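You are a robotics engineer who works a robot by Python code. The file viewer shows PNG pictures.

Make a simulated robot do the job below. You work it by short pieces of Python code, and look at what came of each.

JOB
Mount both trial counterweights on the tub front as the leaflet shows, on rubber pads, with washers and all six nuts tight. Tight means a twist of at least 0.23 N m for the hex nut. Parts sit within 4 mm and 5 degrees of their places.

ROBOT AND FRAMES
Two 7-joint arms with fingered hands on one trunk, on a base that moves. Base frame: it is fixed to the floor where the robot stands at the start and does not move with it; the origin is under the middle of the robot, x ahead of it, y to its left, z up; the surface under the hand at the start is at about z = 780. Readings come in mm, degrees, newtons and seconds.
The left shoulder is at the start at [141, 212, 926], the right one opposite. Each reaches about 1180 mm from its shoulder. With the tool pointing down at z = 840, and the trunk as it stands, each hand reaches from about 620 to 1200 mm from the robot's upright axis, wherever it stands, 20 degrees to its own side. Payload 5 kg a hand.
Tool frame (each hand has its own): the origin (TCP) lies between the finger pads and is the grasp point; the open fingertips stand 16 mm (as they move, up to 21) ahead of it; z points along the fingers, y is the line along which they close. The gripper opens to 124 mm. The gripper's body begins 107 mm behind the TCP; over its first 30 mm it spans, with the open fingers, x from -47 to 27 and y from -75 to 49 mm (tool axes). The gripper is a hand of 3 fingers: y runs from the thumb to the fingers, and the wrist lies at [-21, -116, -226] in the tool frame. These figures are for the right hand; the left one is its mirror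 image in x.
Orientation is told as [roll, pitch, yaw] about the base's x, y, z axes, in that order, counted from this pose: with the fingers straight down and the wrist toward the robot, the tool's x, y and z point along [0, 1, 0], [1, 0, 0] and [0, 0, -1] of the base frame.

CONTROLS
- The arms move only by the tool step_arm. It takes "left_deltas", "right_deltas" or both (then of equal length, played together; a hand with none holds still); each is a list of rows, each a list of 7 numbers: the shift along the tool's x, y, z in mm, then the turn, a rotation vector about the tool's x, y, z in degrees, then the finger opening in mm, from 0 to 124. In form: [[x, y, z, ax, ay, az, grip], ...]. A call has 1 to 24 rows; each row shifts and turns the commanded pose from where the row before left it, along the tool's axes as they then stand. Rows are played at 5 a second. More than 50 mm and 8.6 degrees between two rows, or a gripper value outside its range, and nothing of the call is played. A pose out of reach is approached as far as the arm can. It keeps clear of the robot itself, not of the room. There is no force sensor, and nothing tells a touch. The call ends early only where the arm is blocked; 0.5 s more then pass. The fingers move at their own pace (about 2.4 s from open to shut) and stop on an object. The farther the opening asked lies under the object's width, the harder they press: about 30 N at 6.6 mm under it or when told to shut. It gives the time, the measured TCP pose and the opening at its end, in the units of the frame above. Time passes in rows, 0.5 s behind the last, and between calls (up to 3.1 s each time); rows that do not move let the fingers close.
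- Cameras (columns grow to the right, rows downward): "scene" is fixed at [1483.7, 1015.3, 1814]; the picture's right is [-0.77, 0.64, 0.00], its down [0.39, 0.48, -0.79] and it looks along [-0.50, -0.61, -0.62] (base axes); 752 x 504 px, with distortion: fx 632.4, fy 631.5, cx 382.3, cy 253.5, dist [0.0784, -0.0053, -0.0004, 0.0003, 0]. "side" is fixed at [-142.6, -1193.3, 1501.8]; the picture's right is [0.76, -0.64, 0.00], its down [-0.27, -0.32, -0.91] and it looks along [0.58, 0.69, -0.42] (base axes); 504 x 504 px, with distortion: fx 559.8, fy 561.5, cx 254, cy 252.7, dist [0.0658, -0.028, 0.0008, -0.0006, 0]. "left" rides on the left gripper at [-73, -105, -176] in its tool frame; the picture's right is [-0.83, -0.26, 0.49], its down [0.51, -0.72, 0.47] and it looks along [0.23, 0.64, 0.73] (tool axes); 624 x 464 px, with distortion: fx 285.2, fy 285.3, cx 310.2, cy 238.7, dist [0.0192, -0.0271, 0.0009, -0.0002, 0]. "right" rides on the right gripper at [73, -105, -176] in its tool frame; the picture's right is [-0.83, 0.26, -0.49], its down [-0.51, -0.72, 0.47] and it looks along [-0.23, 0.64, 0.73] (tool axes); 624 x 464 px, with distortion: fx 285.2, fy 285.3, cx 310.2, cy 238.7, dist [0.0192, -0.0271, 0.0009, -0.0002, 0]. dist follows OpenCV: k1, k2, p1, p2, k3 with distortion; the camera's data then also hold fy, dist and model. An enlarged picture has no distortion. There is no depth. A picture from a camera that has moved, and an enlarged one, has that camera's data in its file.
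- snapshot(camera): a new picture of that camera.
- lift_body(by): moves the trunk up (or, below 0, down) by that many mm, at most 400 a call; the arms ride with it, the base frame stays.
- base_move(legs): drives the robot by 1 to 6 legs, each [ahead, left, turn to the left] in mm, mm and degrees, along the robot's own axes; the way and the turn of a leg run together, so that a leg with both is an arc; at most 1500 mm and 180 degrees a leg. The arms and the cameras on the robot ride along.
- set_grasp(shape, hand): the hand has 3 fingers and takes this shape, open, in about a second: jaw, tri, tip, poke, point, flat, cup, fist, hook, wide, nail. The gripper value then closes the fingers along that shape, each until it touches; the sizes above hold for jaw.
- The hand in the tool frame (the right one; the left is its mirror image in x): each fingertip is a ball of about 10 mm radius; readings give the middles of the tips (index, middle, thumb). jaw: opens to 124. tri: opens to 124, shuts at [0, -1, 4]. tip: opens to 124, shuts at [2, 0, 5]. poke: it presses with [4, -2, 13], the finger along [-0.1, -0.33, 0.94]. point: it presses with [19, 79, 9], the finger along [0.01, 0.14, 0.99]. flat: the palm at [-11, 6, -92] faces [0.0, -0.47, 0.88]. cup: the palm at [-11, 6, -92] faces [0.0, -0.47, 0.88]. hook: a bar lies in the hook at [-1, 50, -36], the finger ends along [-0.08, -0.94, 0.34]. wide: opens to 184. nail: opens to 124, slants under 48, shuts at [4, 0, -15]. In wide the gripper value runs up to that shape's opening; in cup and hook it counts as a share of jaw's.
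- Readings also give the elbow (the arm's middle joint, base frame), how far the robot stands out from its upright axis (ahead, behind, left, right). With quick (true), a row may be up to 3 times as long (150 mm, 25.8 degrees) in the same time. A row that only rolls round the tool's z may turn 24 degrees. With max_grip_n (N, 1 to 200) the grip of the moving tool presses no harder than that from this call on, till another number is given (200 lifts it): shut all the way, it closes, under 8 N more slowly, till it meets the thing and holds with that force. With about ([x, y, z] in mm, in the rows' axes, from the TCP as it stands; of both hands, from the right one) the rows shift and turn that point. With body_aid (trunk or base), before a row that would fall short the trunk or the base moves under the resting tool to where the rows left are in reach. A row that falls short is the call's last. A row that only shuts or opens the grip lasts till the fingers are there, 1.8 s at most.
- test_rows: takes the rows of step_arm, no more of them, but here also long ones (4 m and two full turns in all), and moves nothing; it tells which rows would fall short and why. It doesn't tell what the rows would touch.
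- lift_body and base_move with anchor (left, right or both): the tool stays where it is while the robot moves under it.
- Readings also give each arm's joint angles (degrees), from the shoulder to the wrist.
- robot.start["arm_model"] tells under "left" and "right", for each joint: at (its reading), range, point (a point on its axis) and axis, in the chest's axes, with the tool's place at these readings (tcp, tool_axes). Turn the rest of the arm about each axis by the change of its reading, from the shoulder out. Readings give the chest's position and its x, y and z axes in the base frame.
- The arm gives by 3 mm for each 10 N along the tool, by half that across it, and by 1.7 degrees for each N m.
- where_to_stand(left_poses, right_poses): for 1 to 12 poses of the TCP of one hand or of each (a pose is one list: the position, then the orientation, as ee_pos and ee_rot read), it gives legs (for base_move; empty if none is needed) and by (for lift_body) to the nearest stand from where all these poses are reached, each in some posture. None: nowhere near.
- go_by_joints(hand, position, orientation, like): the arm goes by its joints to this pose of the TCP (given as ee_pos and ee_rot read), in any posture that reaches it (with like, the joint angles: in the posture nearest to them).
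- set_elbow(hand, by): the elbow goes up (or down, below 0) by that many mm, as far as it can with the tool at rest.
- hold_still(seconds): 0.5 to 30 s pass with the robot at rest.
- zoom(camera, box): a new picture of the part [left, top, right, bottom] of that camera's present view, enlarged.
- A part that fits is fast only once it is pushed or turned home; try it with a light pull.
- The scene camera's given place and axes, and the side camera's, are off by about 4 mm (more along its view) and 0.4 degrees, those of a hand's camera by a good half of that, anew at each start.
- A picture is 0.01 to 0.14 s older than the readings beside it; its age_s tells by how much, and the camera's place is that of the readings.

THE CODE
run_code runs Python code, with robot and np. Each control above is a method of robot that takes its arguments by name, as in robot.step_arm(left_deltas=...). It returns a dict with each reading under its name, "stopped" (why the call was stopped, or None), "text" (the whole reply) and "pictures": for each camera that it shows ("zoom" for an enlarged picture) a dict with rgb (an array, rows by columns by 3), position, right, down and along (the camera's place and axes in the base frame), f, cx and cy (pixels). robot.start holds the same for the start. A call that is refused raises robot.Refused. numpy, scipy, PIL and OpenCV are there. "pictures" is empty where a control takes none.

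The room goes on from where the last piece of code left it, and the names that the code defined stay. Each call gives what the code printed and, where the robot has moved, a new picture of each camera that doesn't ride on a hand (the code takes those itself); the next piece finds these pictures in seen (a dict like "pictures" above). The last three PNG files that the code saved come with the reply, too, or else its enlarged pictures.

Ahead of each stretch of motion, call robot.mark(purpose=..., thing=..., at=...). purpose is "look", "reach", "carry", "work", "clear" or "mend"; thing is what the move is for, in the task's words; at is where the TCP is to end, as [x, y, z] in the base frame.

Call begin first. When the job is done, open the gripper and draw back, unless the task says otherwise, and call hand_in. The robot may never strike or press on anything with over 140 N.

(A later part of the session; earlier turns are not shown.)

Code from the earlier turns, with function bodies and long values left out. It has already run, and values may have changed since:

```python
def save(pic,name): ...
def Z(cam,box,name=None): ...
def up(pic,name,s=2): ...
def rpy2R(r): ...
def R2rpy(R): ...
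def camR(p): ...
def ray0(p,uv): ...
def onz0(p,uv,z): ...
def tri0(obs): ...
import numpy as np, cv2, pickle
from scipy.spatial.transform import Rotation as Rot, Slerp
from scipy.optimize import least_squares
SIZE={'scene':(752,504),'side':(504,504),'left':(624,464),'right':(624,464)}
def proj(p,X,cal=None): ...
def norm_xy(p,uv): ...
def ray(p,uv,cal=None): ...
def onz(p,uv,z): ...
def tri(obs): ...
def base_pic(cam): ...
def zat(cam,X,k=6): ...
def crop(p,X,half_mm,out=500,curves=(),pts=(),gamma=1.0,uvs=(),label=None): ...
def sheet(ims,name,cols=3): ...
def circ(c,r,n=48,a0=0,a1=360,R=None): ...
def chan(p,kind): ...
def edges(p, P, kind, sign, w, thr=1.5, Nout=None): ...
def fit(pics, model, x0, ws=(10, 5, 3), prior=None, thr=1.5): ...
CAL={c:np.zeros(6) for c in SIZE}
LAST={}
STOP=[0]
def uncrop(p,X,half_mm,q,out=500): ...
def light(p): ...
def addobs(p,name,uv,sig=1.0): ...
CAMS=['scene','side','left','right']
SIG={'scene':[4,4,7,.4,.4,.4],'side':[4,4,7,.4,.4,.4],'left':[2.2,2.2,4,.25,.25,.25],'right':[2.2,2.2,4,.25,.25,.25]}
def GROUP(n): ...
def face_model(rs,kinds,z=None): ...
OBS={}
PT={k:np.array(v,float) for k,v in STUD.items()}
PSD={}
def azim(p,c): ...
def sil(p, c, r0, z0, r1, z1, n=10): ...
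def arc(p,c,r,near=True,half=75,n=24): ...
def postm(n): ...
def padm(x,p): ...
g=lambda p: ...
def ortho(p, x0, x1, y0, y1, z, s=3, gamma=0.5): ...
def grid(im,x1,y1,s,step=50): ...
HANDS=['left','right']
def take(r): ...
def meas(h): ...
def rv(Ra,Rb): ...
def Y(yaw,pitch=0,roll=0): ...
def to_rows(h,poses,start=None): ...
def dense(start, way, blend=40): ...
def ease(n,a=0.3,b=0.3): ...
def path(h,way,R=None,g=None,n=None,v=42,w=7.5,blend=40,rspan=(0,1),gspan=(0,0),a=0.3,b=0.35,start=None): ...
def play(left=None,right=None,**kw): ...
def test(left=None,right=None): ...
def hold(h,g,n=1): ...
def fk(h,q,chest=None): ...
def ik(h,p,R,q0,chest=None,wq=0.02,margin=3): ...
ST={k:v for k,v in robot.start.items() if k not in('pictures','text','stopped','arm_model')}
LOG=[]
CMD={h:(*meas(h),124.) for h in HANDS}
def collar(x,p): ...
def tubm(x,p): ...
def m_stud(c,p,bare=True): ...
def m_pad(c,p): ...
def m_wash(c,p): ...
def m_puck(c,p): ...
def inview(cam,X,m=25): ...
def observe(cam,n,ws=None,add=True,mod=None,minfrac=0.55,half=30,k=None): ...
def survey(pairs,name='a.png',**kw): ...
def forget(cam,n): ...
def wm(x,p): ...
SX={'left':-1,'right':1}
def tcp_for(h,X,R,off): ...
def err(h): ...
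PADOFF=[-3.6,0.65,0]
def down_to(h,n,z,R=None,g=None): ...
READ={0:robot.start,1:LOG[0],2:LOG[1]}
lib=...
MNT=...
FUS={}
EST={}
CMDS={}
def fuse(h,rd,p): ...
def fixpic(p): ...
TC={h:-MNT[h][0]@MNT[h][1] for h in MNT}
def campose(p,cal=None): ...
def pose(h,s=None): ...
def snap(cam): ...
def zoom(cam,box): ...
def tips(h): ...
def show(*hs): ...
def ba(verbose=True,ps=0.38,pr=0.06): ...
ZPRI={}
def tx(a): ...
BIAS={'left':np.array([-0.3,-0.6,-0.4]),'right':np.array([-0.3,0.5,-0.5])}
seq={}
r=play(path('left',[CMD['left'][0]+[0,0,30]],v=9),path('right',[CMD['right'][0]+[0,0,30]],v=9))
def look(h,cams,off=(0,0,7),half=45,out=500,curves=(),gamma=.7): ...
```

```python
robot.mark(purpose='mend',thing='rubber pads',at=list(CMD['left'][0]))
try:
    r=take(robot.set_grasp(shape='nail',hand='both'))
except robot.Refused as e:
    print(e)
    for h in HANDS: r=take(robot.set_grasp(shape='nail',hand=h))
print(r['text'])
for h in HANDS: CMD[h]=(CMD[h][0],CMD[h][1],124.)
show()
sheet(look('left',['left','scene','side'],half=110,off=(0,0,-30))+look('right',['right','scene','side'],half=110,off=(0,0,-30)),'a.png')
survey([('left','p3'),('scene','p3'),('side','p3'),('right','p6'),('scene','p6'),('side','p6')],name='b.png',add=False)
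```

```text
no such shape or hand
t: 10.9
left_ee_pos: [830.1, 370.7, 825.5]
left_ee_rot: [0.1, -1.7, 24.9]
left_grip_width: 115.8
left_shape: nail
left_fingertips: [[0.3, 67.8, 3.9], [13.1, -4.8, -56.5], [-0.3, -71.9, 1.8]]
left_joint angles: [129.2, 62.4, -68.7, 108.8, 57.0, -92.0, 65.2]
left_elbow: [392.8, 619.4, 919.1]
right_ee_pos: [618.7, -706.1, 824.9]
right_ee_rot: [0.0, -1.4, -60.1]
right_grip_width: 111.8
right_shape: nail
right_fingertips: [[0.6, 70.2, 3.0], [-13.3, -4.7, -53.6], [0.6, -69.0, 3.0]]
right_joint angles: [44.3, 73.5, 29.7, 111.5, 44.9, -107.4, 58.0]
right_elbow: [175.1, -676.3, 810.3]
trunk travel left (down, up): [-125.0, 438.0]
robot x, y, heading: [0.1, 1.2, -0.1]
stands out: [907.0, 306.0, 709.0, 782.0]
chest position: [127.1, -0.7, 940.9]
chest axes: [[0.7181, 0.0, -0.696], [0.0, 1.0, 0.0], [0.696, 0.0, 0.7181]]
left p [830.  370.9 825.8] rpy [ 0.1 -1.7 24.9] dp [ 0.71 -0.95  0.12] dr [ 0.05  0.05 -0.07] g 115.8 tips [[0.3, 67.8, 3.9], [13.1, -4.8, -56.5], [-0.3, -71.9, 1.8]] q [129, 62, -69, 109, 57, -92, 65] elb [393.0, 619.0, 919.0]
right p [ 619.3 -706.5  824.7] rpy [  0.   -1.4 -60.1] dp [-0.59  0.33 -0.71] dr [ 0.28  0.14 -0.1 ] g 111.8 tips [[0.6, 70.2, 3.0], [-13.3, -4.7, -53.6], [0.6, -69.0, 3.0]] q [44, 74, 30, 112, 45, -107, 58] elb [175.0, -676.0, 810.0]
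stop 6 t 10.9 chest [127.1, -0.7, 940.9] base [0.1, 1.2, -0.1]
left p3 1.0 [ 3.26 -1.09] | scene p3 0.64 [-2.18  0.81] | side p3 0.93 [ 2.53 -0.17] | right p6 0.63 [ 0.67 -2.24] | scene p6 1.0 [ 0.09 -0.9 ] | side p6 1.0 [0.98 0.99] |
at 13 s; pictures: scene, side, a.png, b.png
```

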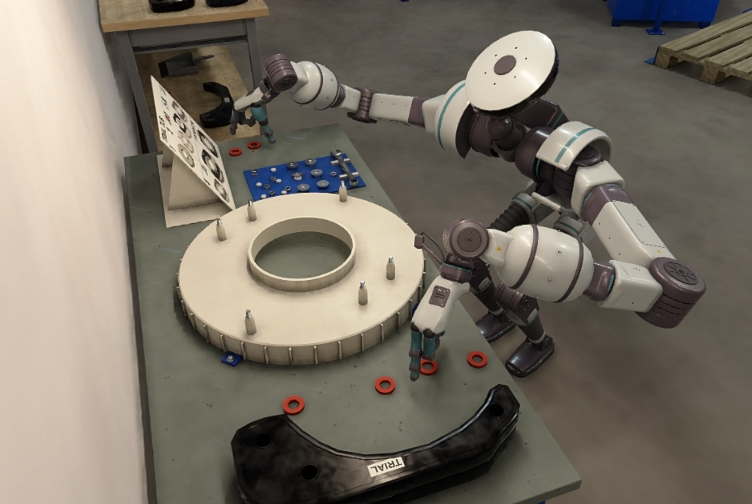

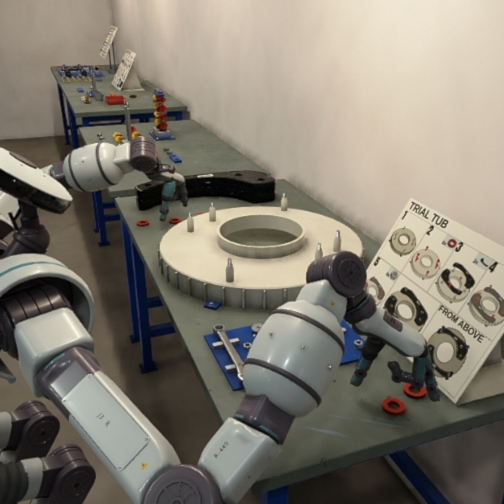

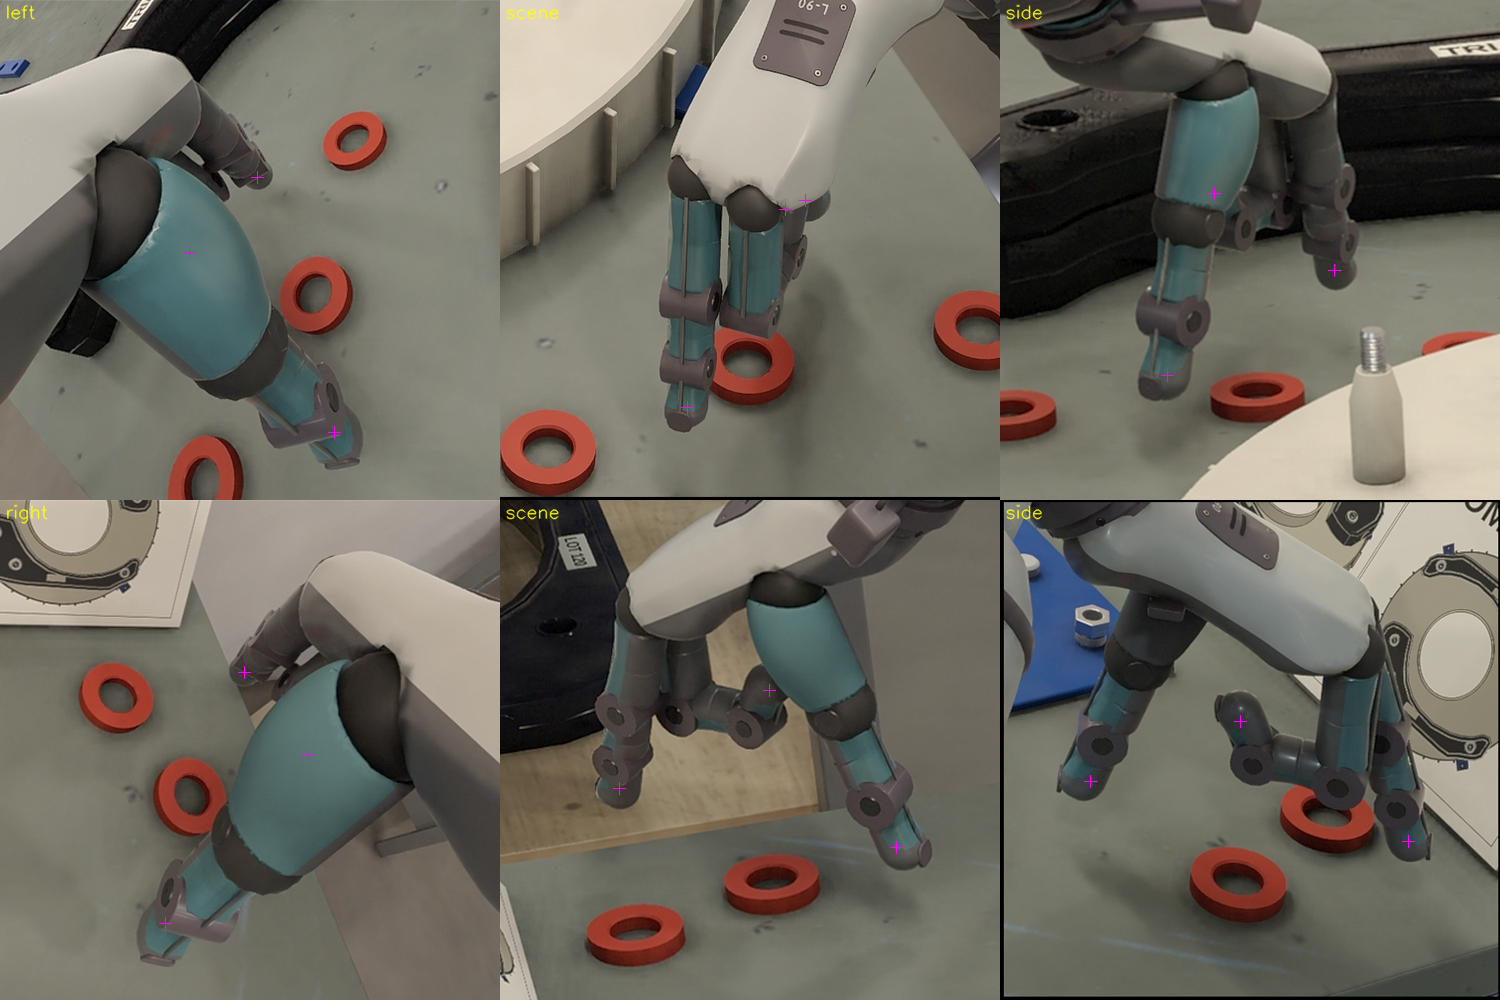

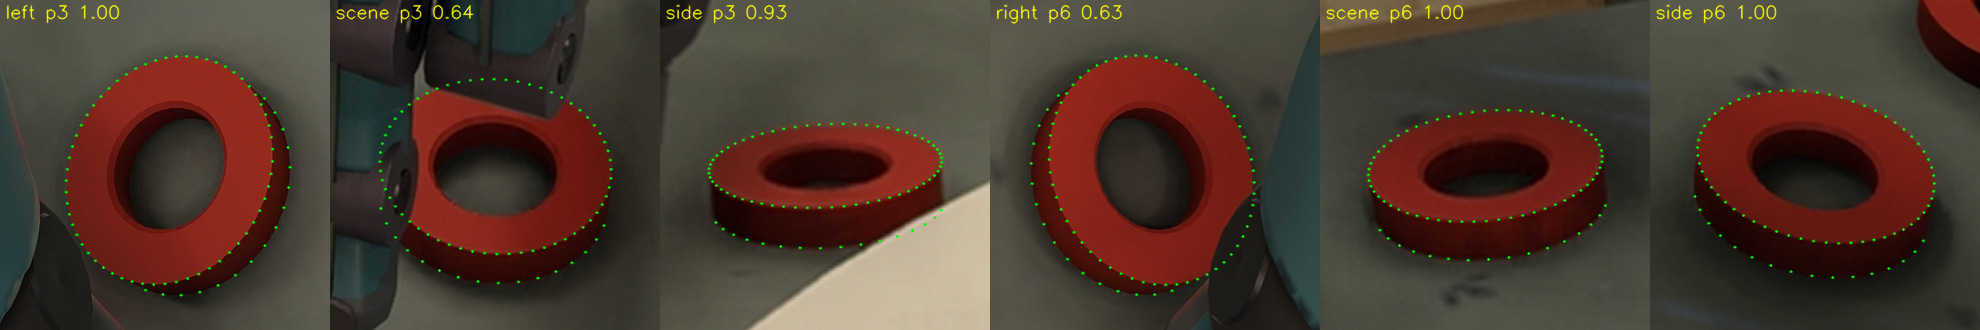

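```python
def relocate(n,new,cams,mod=None):
    PT[new]=PT[n].copy(); rs=[observe(c,new,add=False,mod=mod) for c in cams]; rs=[r for r in rs if r['ok']]
    z=PT[n][2]; W=np.array([ (r['p']['f']/np.linalg.norm(campose(r['p'])[0]-r['X']))**0 for r in rs])
    Xs=np.array([onz(r['p'],proj(r['p'],r['X']),z) for r in rs]); print(new,Xs.round(1).tolist())
    for r in rs: addobs(r['p'],new,proj(r['p'],r['X']),0.6)
    PT[new]=Xs.mean(0)
relocate('p3','p3b',['left','scene','side']); relocate('p6','p6b',['right','scene','side'])
survey([('left',n) for n in ['p1','p2']]+[('right','p5')]); ba(False)
seq={}
for h,n,yaw in(('left','p3b',25),('right','p6b',-60)):
    R=Y(yaw); t=tcp_for(h,PT[n],R,[1,0,0]); t[2]=815
    seq[h]=path(h,[t-BIAS[h]],R,48,n=8)
robot.mark(purpose='mend',thing='rubber pads',at=list(seq['left'][-1][0]))
r=play(seq['left'],seq['right'],max_grip_n=200); show()
sheet(look('left',['left','scene','side'],half=60,off=(0,0,-15))+look('right',['right','scene','side'],half=60,off=(0,0,-15)),'a.png')
```

```text
p3b [[831.3, 374.2, 789.3], [830.1, 373.9, 789.3], [830.2, 373.7, 789.3]]
p6b [[615.5, -711.3, 789.3], [615.4, -710.4, 789.3], [615.6, -710.4, 789.3]]
left p1 1.0 [-0.13 -0.79] | left p2 1.0 [ 0.41 -0.94] | right p5 1.0 [ 0.25 -0.8 ] | 
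rms 0.16 n 66 groups {'pad': 790.05, 'stud': 903.14, 'wash': 800.08} big []
left p [830.1 374.4 815.4] rpy [-0.2 -0.1 24.9] dp [-0.08 -1.07 -0.02] dr [-0.12 -0.19 -0.09] g 50.9 tips [[-2.8, 31.2, -11.9], [13.1, -3.5, -59.1], [-2.8, -31.4, -16.1]] q [128, 62, -68, 108, 58, -92, 65] elb [394.0, 622.0, 912.0]
right p [ 615.  -711.3  815.4] rpy [ -0.    0.2 -60. ] dp [ 0.27  0.09 -0.06] dr [0.17 0.13 0.01] g 46.7 tips [[3.1, 32.0, -14.8], [-13.0, -4.6, -57.0], [3.1, -33.6, -15.2]] q [44, 72, 31, 111, 45, -108, 57] elb [171.0, -670.0, 797.0]
stop 7 t 18.1 chest [127.1, -0.6, 940.9] base [0.1, 1.2, -0.1]
at 18 s; pictures: scene, side, a.png
```

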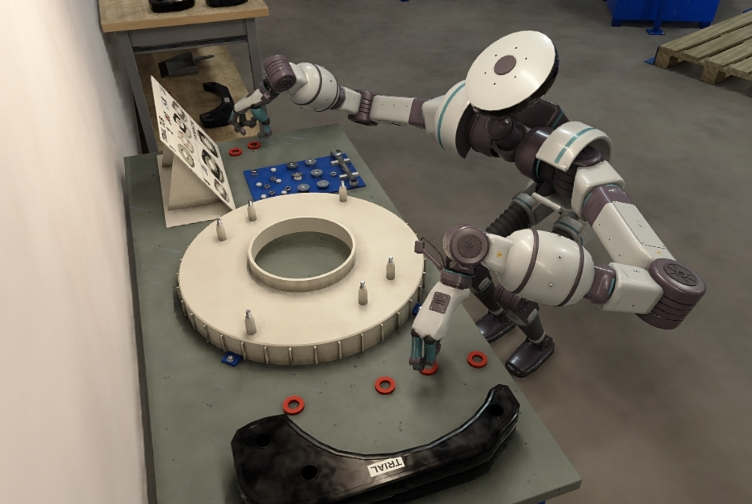

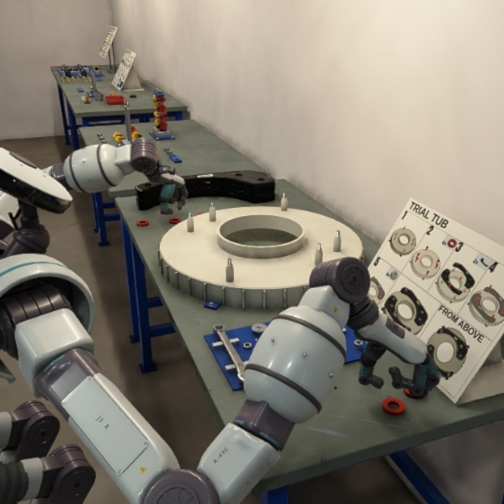

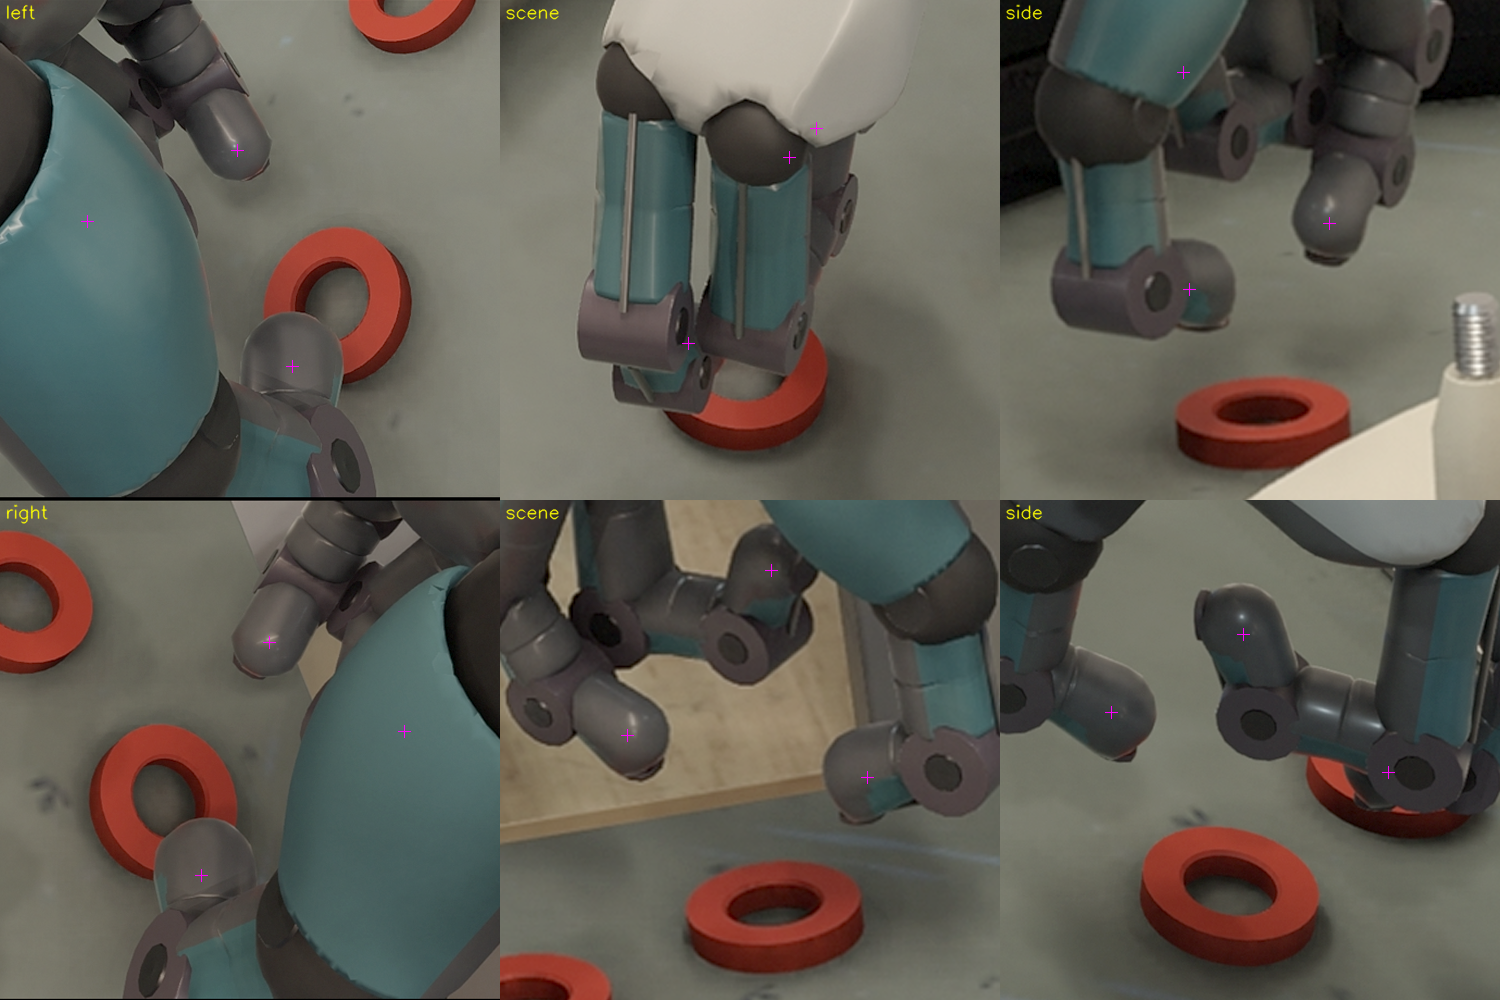

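```python
ims=[];NP={}
for h,i,cams in [('right',2,['scene','side','right']),('right',0,['scene','side','right']),('left',2,['side','left']),('left',0,['side','left'])]:
    X=tips(h)[i]; P,R=pose(h)
    for c in cams:
        p=zat(c,X,6); NP[(h,i,c)]=(p,X)
        ax=[X+np.outer(np.linspace(-10,10,5),R[:,1])+R[:,2]*10]
        ims.append(crop(p,X,22,440,pts=[X],curves=ax,gamma=.55,label='%s %d %s'%(h,i,c)))
sheet(ims,'a.png',3)
```

```text
at 18 s; pictures: a.png
```

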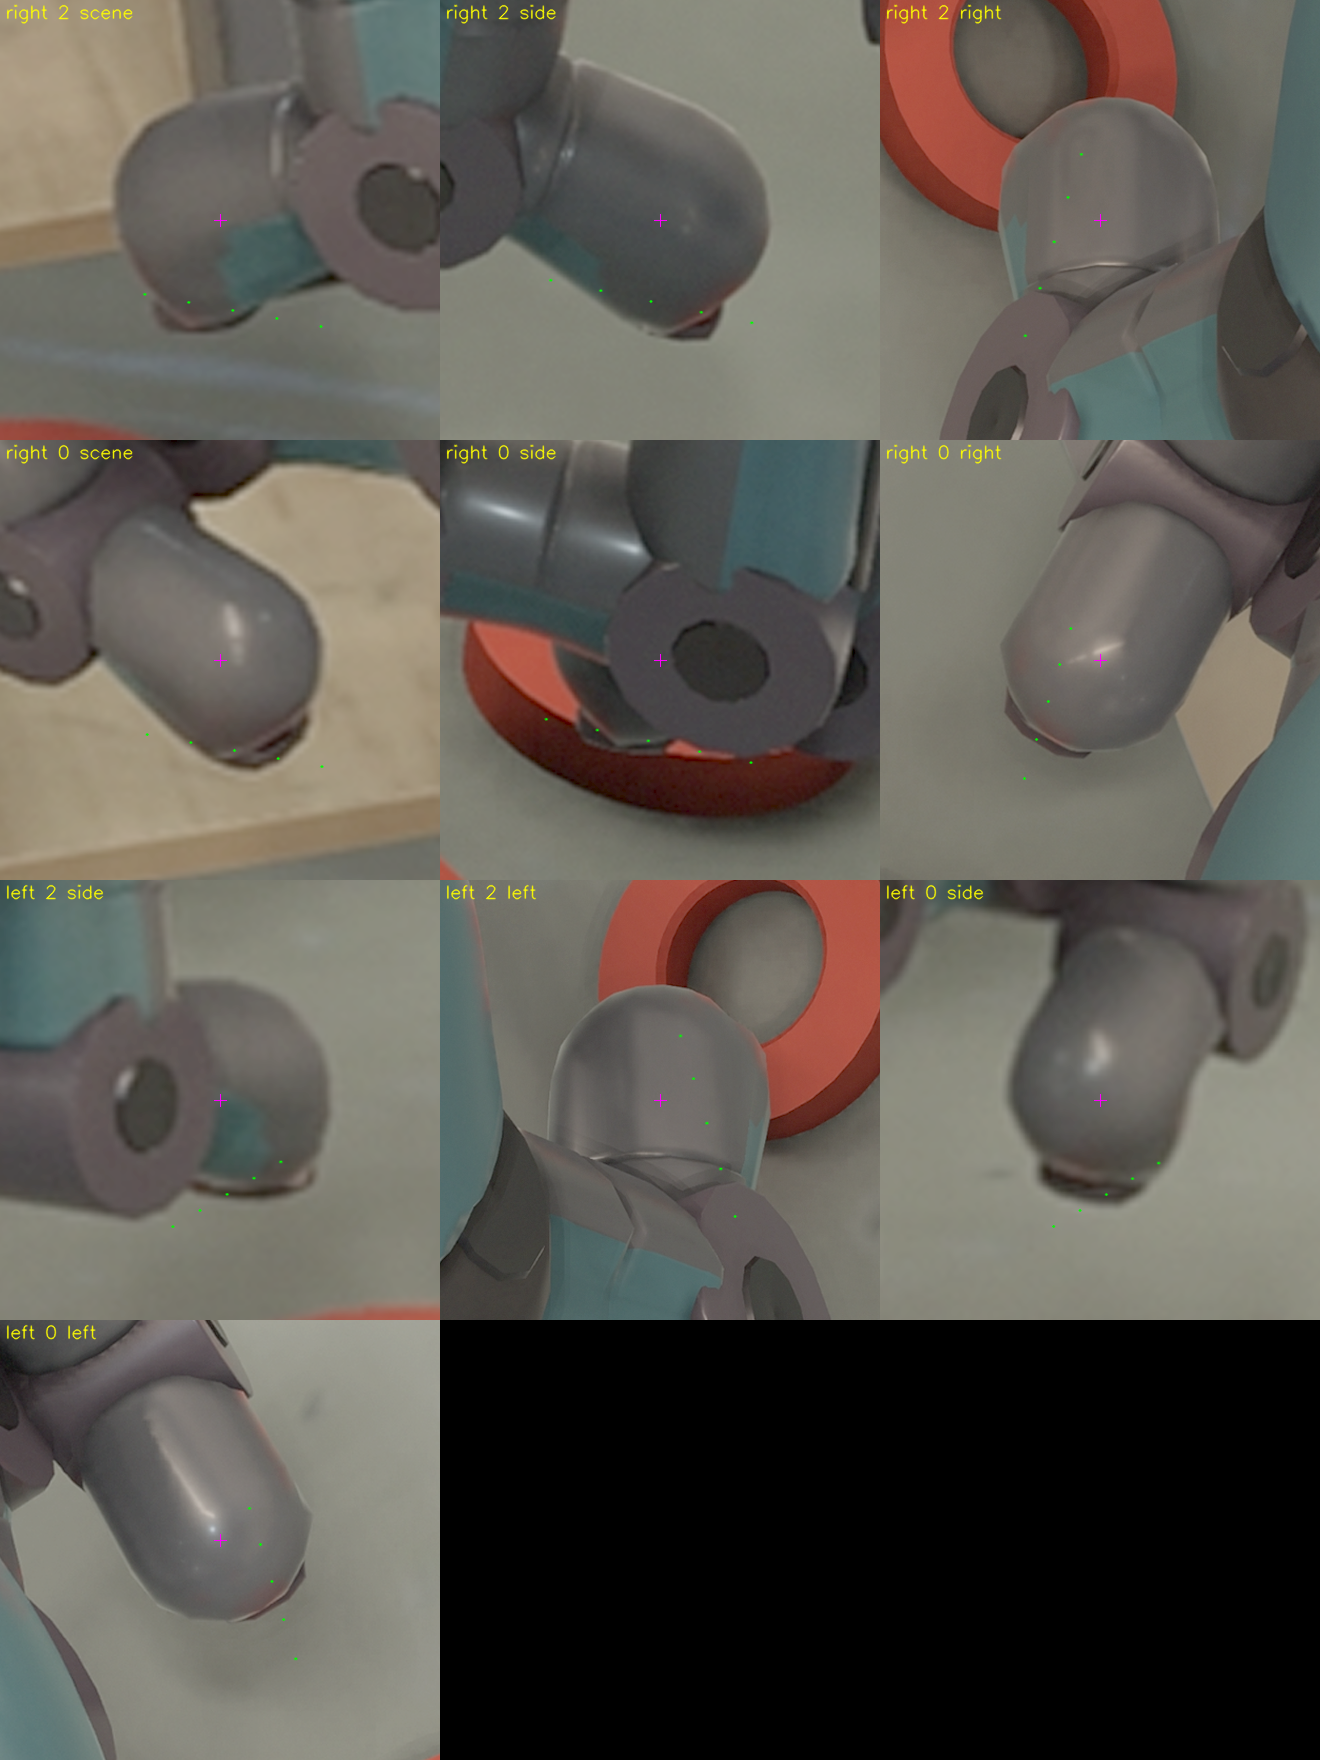

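```python
ZPRI['pad']=(789.3,0.5); ba(False)
BIAS={'left':np.array([0.1,-0.8,-0.1]),'right':np.array([-0.3,0.3,-0.4])}
NOFF=[3,-0.4,0]
seq={}
for h,n in(('left','p3b'),('right','p6b')):
    R=CMD[h][1]; t=tcp_for(h,PT[n],R,NOFF); t[2]=778.0; t-=BIAS[h]
    seq[h]=path(h,[t+[0,0,18],t],v=10,blend=10)
robot.mark(purpose='reach',thing='rubber pads',at=list(seq['left'][-1][0]))
r=play(seq['left'],seq['right']); show()
sheet(look('left',['left','scene','side'],half=50,off=(0,0,-10))+look('right',['right','scene','side'],half=50,off=(0,0,-10)),'a.png')
```

```text
rms 0.16 n 66 groups {'pad': 789.35, 'stud': 902.46, 'wash': 799.38} big []
left p [829.7 377.2 777.4] rpy [-0.1 -0.1 24.9] dp [ 0.29 -0.51 -0.69] dr [-0.07 -0.13 -0.14] g 48.2 tips [[-3.2, 34.3, -15.0], [12.3, -3.9, -57.0], [-2.9, -34.3, -15.7]] q [127, 64, -71, 109, 56, -88, 66] elb [381.0, 624.0, 907.0]
right p [ 613.2 -712.2  776.5] rpy [ -0.1   0.2 -60. ] dp [ 0.01  0.44 -1.86] dr [0.16 0.18 0.02] g 48.4 tips [[2.8, 33.9, -14.6], [-12.3, -3.1, -56.7], [1.5, -33.6, -16.2]] q [41, 69, 32, 112, 42, -106, 56] elb [163.0, -666.0, 768.0]
stop 8 t 19.5 chest [127.1, -0.9, 939.3] base [0.1, 1.2, -0.1]
at 20 s; pictures: scene, side, a.png
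```

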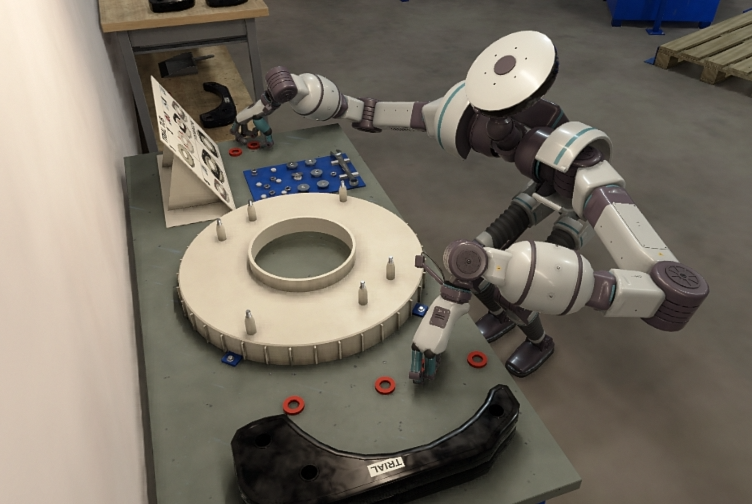

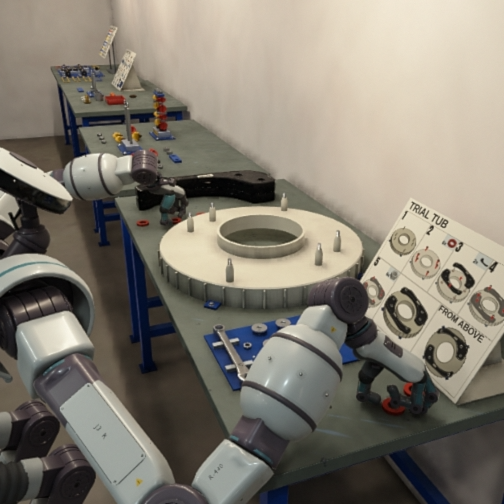

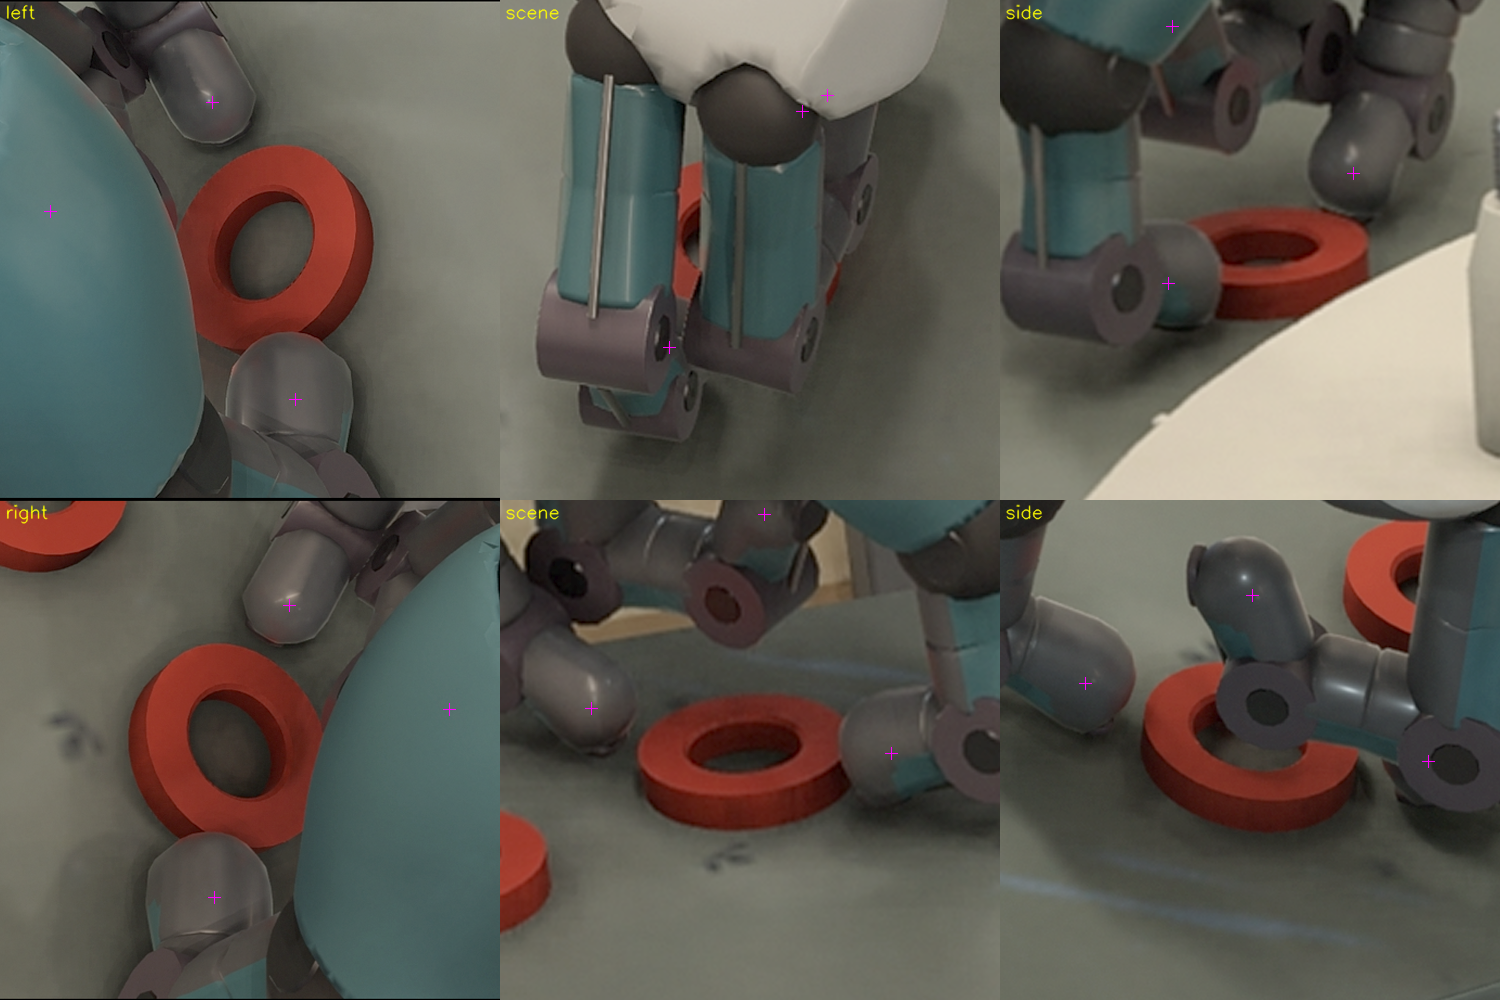

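```python
def rel(h,d,R=None,g=None,n=1,**kw): return path(h,[CMD[h][0]+np.array(d,float)],R,g,n=n,**kw)
r=play(rel('left',[0,0,-2.3]),rel('right',[0,0,-2.0])); show()
r=play(hold('left',0.),hold('right',0.),max_grip_n=5); show()
sheet(look('left',['left','scene','side'],half=50,off=(0,0,-10))+look('right',['right','scene','side'],half=50,off=(0,0,-10)),'a.png')
```

```text
left p [829.5 376.9 775.5] rpy [-0.1 -0.1 24.9] dp [ 0.09 -0.84 -0.34] dr [-0.08 -0.17 -0.12] g 48.2 tips [[-3.2, 34.3, -15.0], [12.3, -3.9, -57.0], [-2.9, -34.3, -15.7]] q [127, 64, -71, 109, 56, -88, 66] elb [384.0, 622.0, 908.0]
right p [ 613.6 -712.9  776.2] rpy [ -0.    0.1 -60. ] dp [ 0.34 -0.28 -0.16] dr [0.08 0.07 0.04] g 48.4 tips [[2.8, 33.9, -14.6], [-12.3, -3.1, -56.7], [1.5, -33.6, -16.2]] q [40, 69, 32, 112, 42, -106, 56] elb [164.0, -665.0, 767.0]
stop 9 t 20.0 chest [126.9, -0.9, 939.3] base [0.1, 1.2, -0.1]
left p [829.4 376.9 775.7] rpy [-0.2 -0.1 24.9] dp [-0.03 -0.87 -0.05] dr [-0.1  -0.2  -0.12] g 33.6 tips [[-3.8, 26.5, -15.8], [13.0, -4.8, -63.9], [-2.4, -27.3, -16.3]] q [127, 64, -71, 109, 56, -88, 66] elb [380.0, 627.0, 907.0]
right p [ 613.4 -712.8  776.2] rpy [ -0.    0.1 -60. ] dp [ 0.16 -0.2  -0.2 ] dr [0.11 0.09 0.05] g 35.6 tips [[4.5, 28.1, -15.2], [-12.9, -4.9, -63.9], [3.1, -29.9, -17.0]] q [40, 69, 32, 112, 42, -106, 56] elb [162.0, -663.0, 767.0]
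stop 10 t 21.5 chest [126.8, -0.9, 939.3] base [0.1, 1.2, -0.1]
at 22 s; pictures: scene, side, a.png
```

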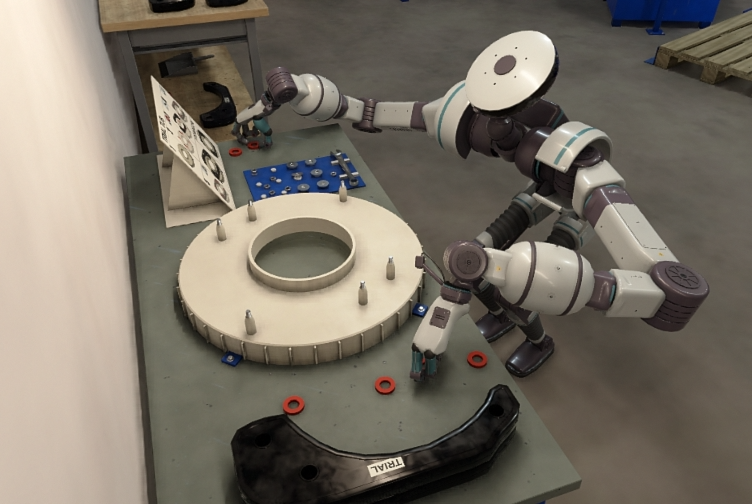

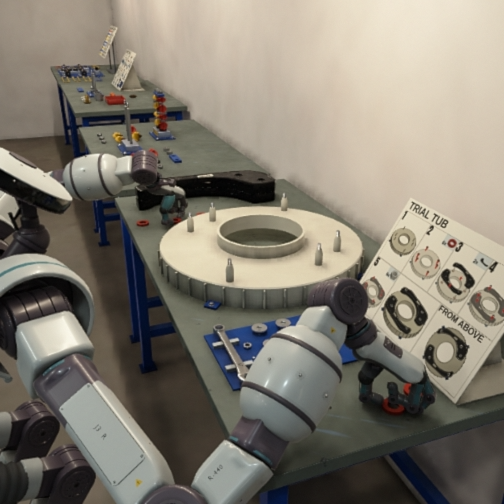

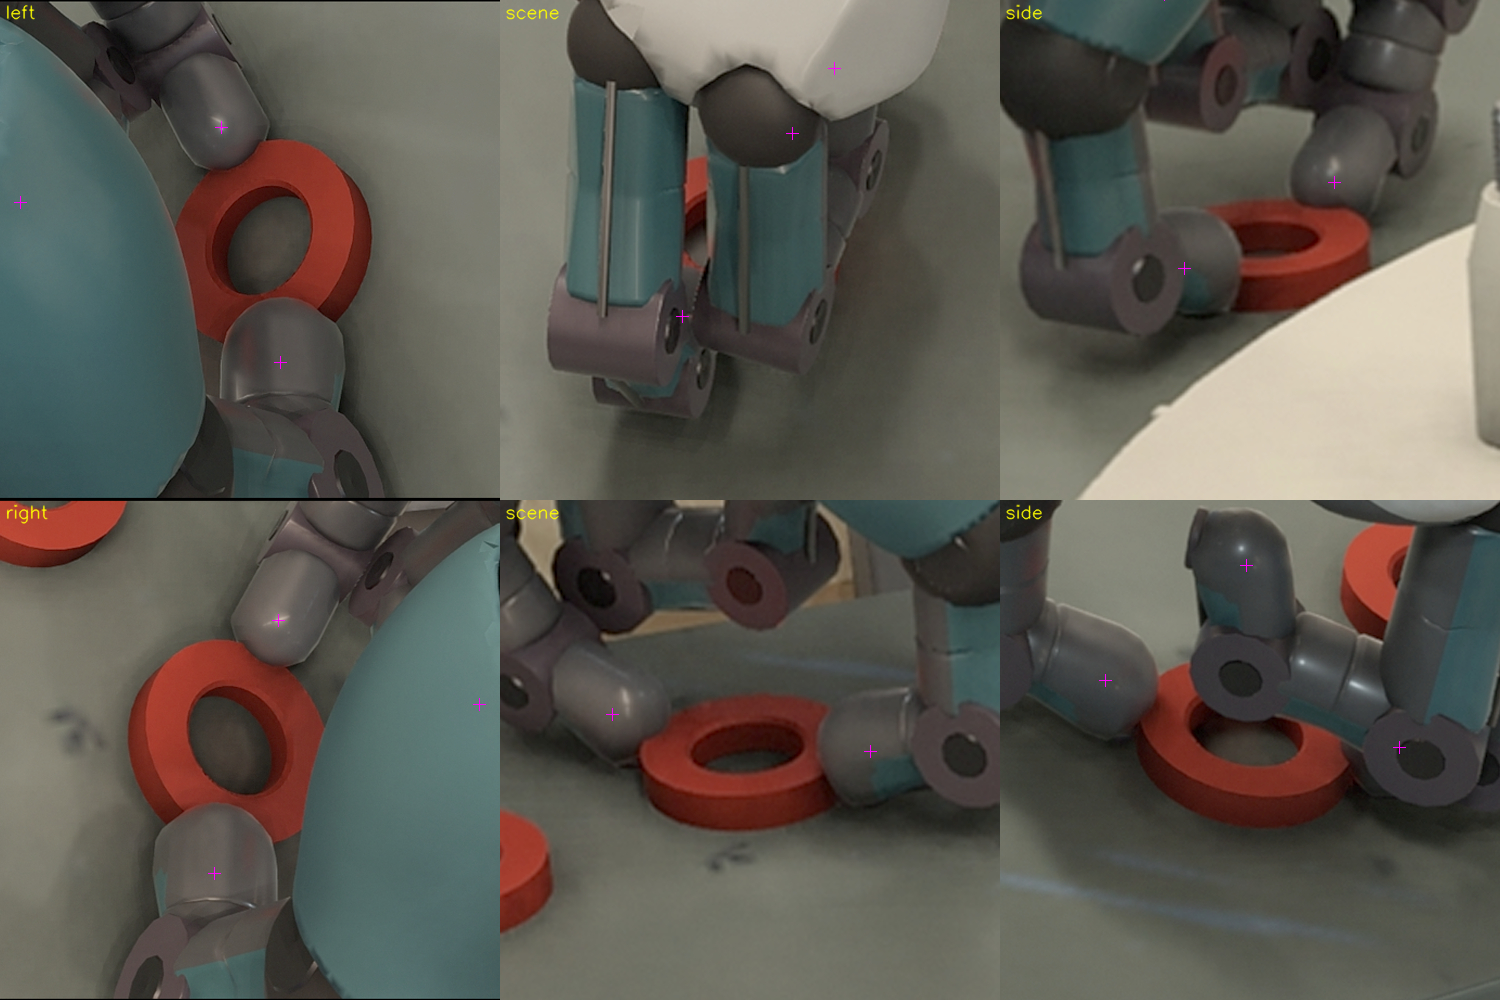

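```python
robot.mark(purpose='carry',thing='rubber pads',at=list(CMD['left'][0]+[0,0,32]))
r=play(rel('left',[0,0,32],v=8.5),rel('right',[0,0,32],v=8.5)); show()
sheet(look('left',['left','scene','side'],half=50,off=(0,0,-10))+look('right',['right','scene','side'],half=50,off=(0,0,-10)),'a.png')
```

```text
left p [829.6 377.7 807.6] rpy [-0.2 -0.1 24.9] dp [ 0.23 -0.08 -0.18] dr [-0.1  -0.2  -0.09] g 32.9 tips [[-3.8, 26.5, -15.8], [13.3, -2.9, -69.3], [-3.5, -28.7, -15.9]] q [128, 63, -70, 108, 58, -90, 65] elb [386.0, 621.0, 916.0]
right p [ 612.4 -712.3  807.4] rpy [  0.    0.2 -60. ] dp [-0.81  0.27 -0.97] dr [ 0.15  0.08 -0.02] g 34.2 tips [[4.5, 28.1, -15.2], [-13.1, -4.1, -68.8], [2.5, -29.8, -16.0]] q [43, 71, 32, 111, 44, -108, 56] elb [170.0, -672.0, 792.0]
stop 11 t 22.9 chest [126.9, -0.9, 939.3] base [0.1, 1.2, -0.1]
at 23 s; pictures: scene, side, a.png
```

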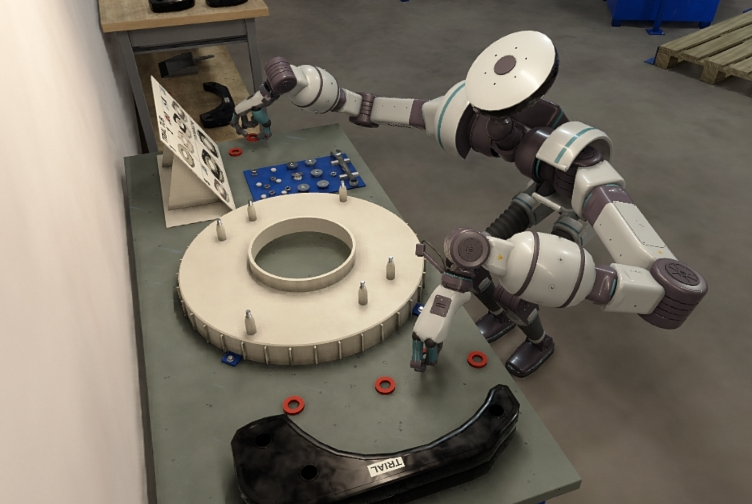

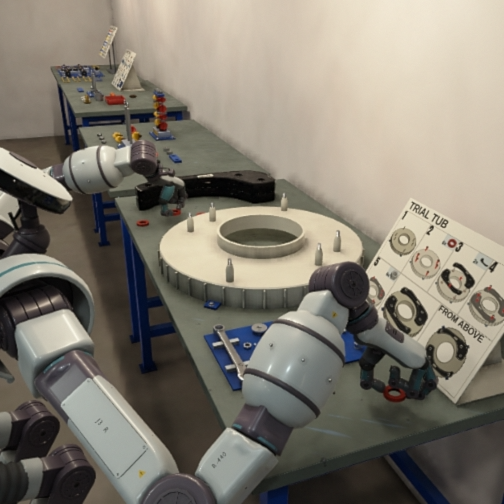

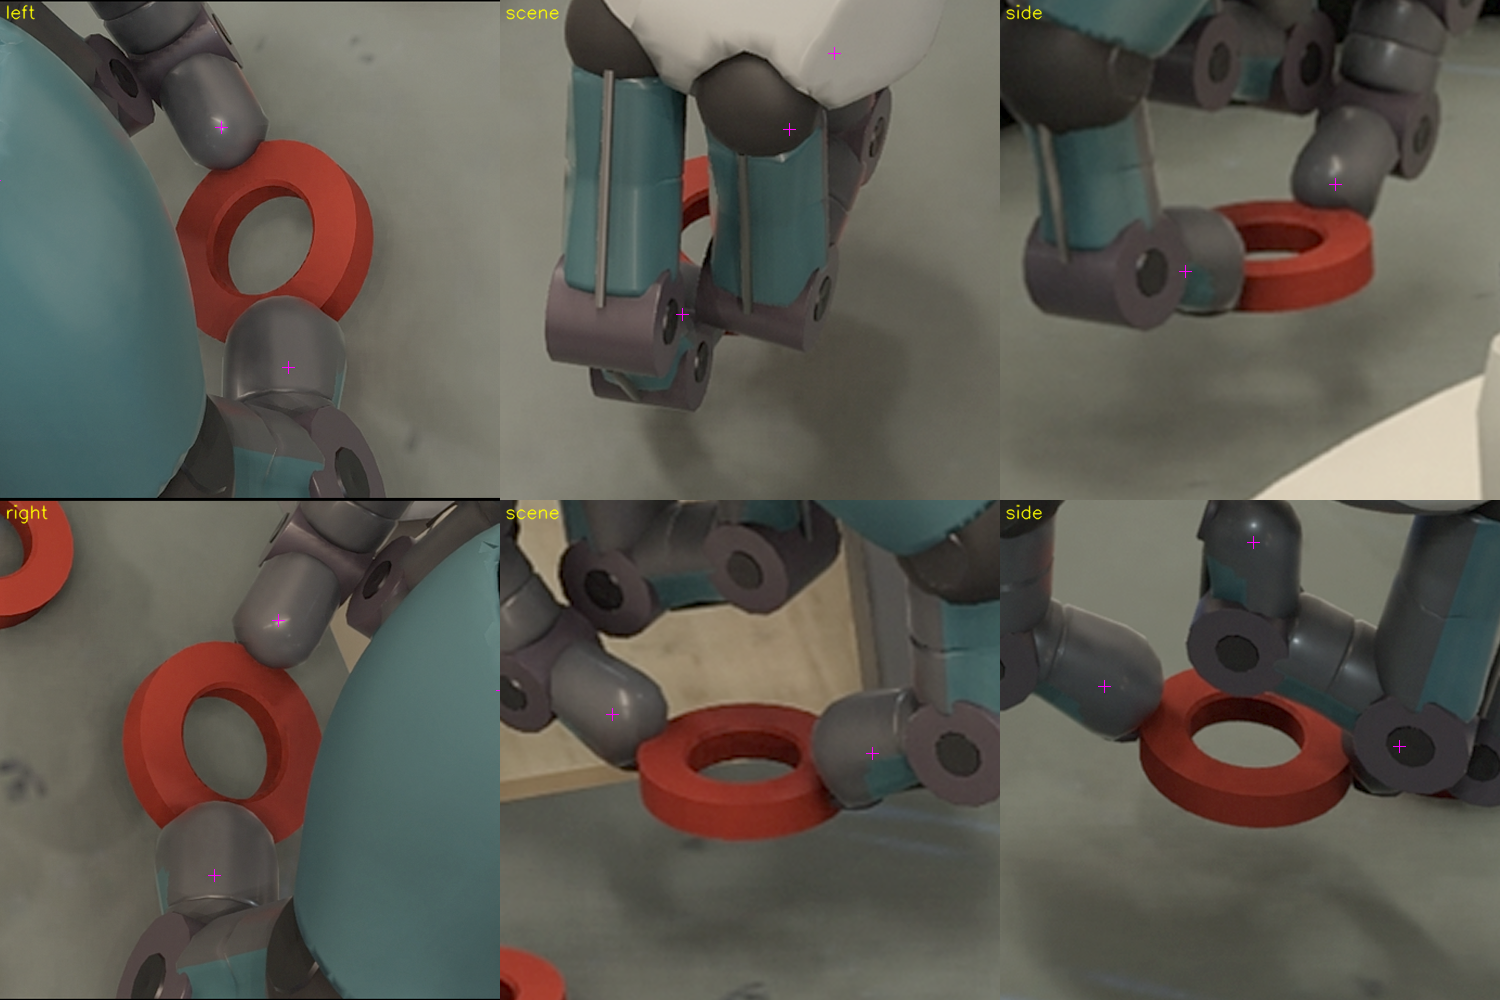

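```python
def padfit(h,cams=None,x0=None,ws=(14,6,3),show_=None):
    P,R=pose(h); c0=P+R@np.array([3*SX[h],-0.5,-13.5]) if x0 is None else x0
    ps=[zat(c,c0,4 if c in HANDS else 6) for c in (cams or [h])]
    def m(x,p):
        Q=Rot.from_rotvec(np.radians([x[3],x[4],0])).as_matrix(); c=np.array(x[:3]); a=azim(p,c)
        return [(circ(c,21.,90,R=Q),'R',-1),(circ(c,21.,90,R=Q)-Q[:,2]*7.8,'red',-1),(circ(c,21.,90,R=Q),'red',-1),(circ(c,11.9,30,a-70,a+70,R=Q),'red',1,circ([0,0,0],1,30,a-70,a+70,R=Q))]
    x,info=fit(ps,m,[*c0,0,0],ws=ws,prior=[3,3,1.5,4,4])
    print(h,'pad',x,'in tool',(x[:3]-P)@R,info['inl'],info['n'])
    return x,[crop(p,x[:3],35,400,curves=[c[0] for c in m(x,p)],gamma=.7) for p in ps]
x1,i1=padfit('left',['left','side']); x2,i2=padfit('right',['right','scene','side']); sheet(i1+i2,'a.png')
robot.mark(purpose='carry',thing='rubber pads',at=list(CMD['left'][0]+[0,0,300]))
r=take(robot.lift_body(by=300)); print(r['text'])
```

```text
left pad [830.85 373.81 820.99   0.55   0.35] in tool [ -4.04  -0.47 -13.36] 262 387
right pad [ 615.63 -709.42  819.34   -2.05   -2.12] in tool [  4.26  -0.96 -11.9 ] 387 608
t: 27.1
left_ee_pos: [829.4, 377.4, 1105.9]
left_ee_rot: [0.1, 0.3, 24.9]
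left_grip_width: 32.6
left_shape: nail
left_fingertips: [[-3.8, 26.5, -15.8], [13.3, -2.9, -69.3], [-3.5, -27.3, -15.6]]
left_joint angles: [92.2, 47.6, -39.1, 96.9, 41.7, -100.7, 49.6]
left_elbow: [390.2, 551.2, 1106.9]
right_ee_pos: [613.0, -711.7, 1106.7]
right_ee_rot: [-0.2, 0.3, -60.0]
right_grip_width: 34.3
right_shape: nail
right_fingertips: [[4.5, 28.1, -15.2], [-13.1, -4.1, -68.8], [2.5, -29.8, -16.0]]
right_joint angles: [50.3, 68.3, 9.4, 103.3, 38.2, -107.9, 53.9]
right_elbow: [174.4, -661.4, 1084.9]
trunk travel left (down, up): [-425.0, 138.0]
robot x, y, heading: [0.2, 1.2, -0.1]
stands out: [906.0, 262.0, 646.0, 783.0]
chest position: [56.1, -0.3, 1239.6]
chest axes: [[0.8831, 0.0001, -0.4691], [0.0, 1.0, 0.0001], [0.4691, -0.0001, 0.8831]]
at 27 s; pictures: scene, side, a.png
```

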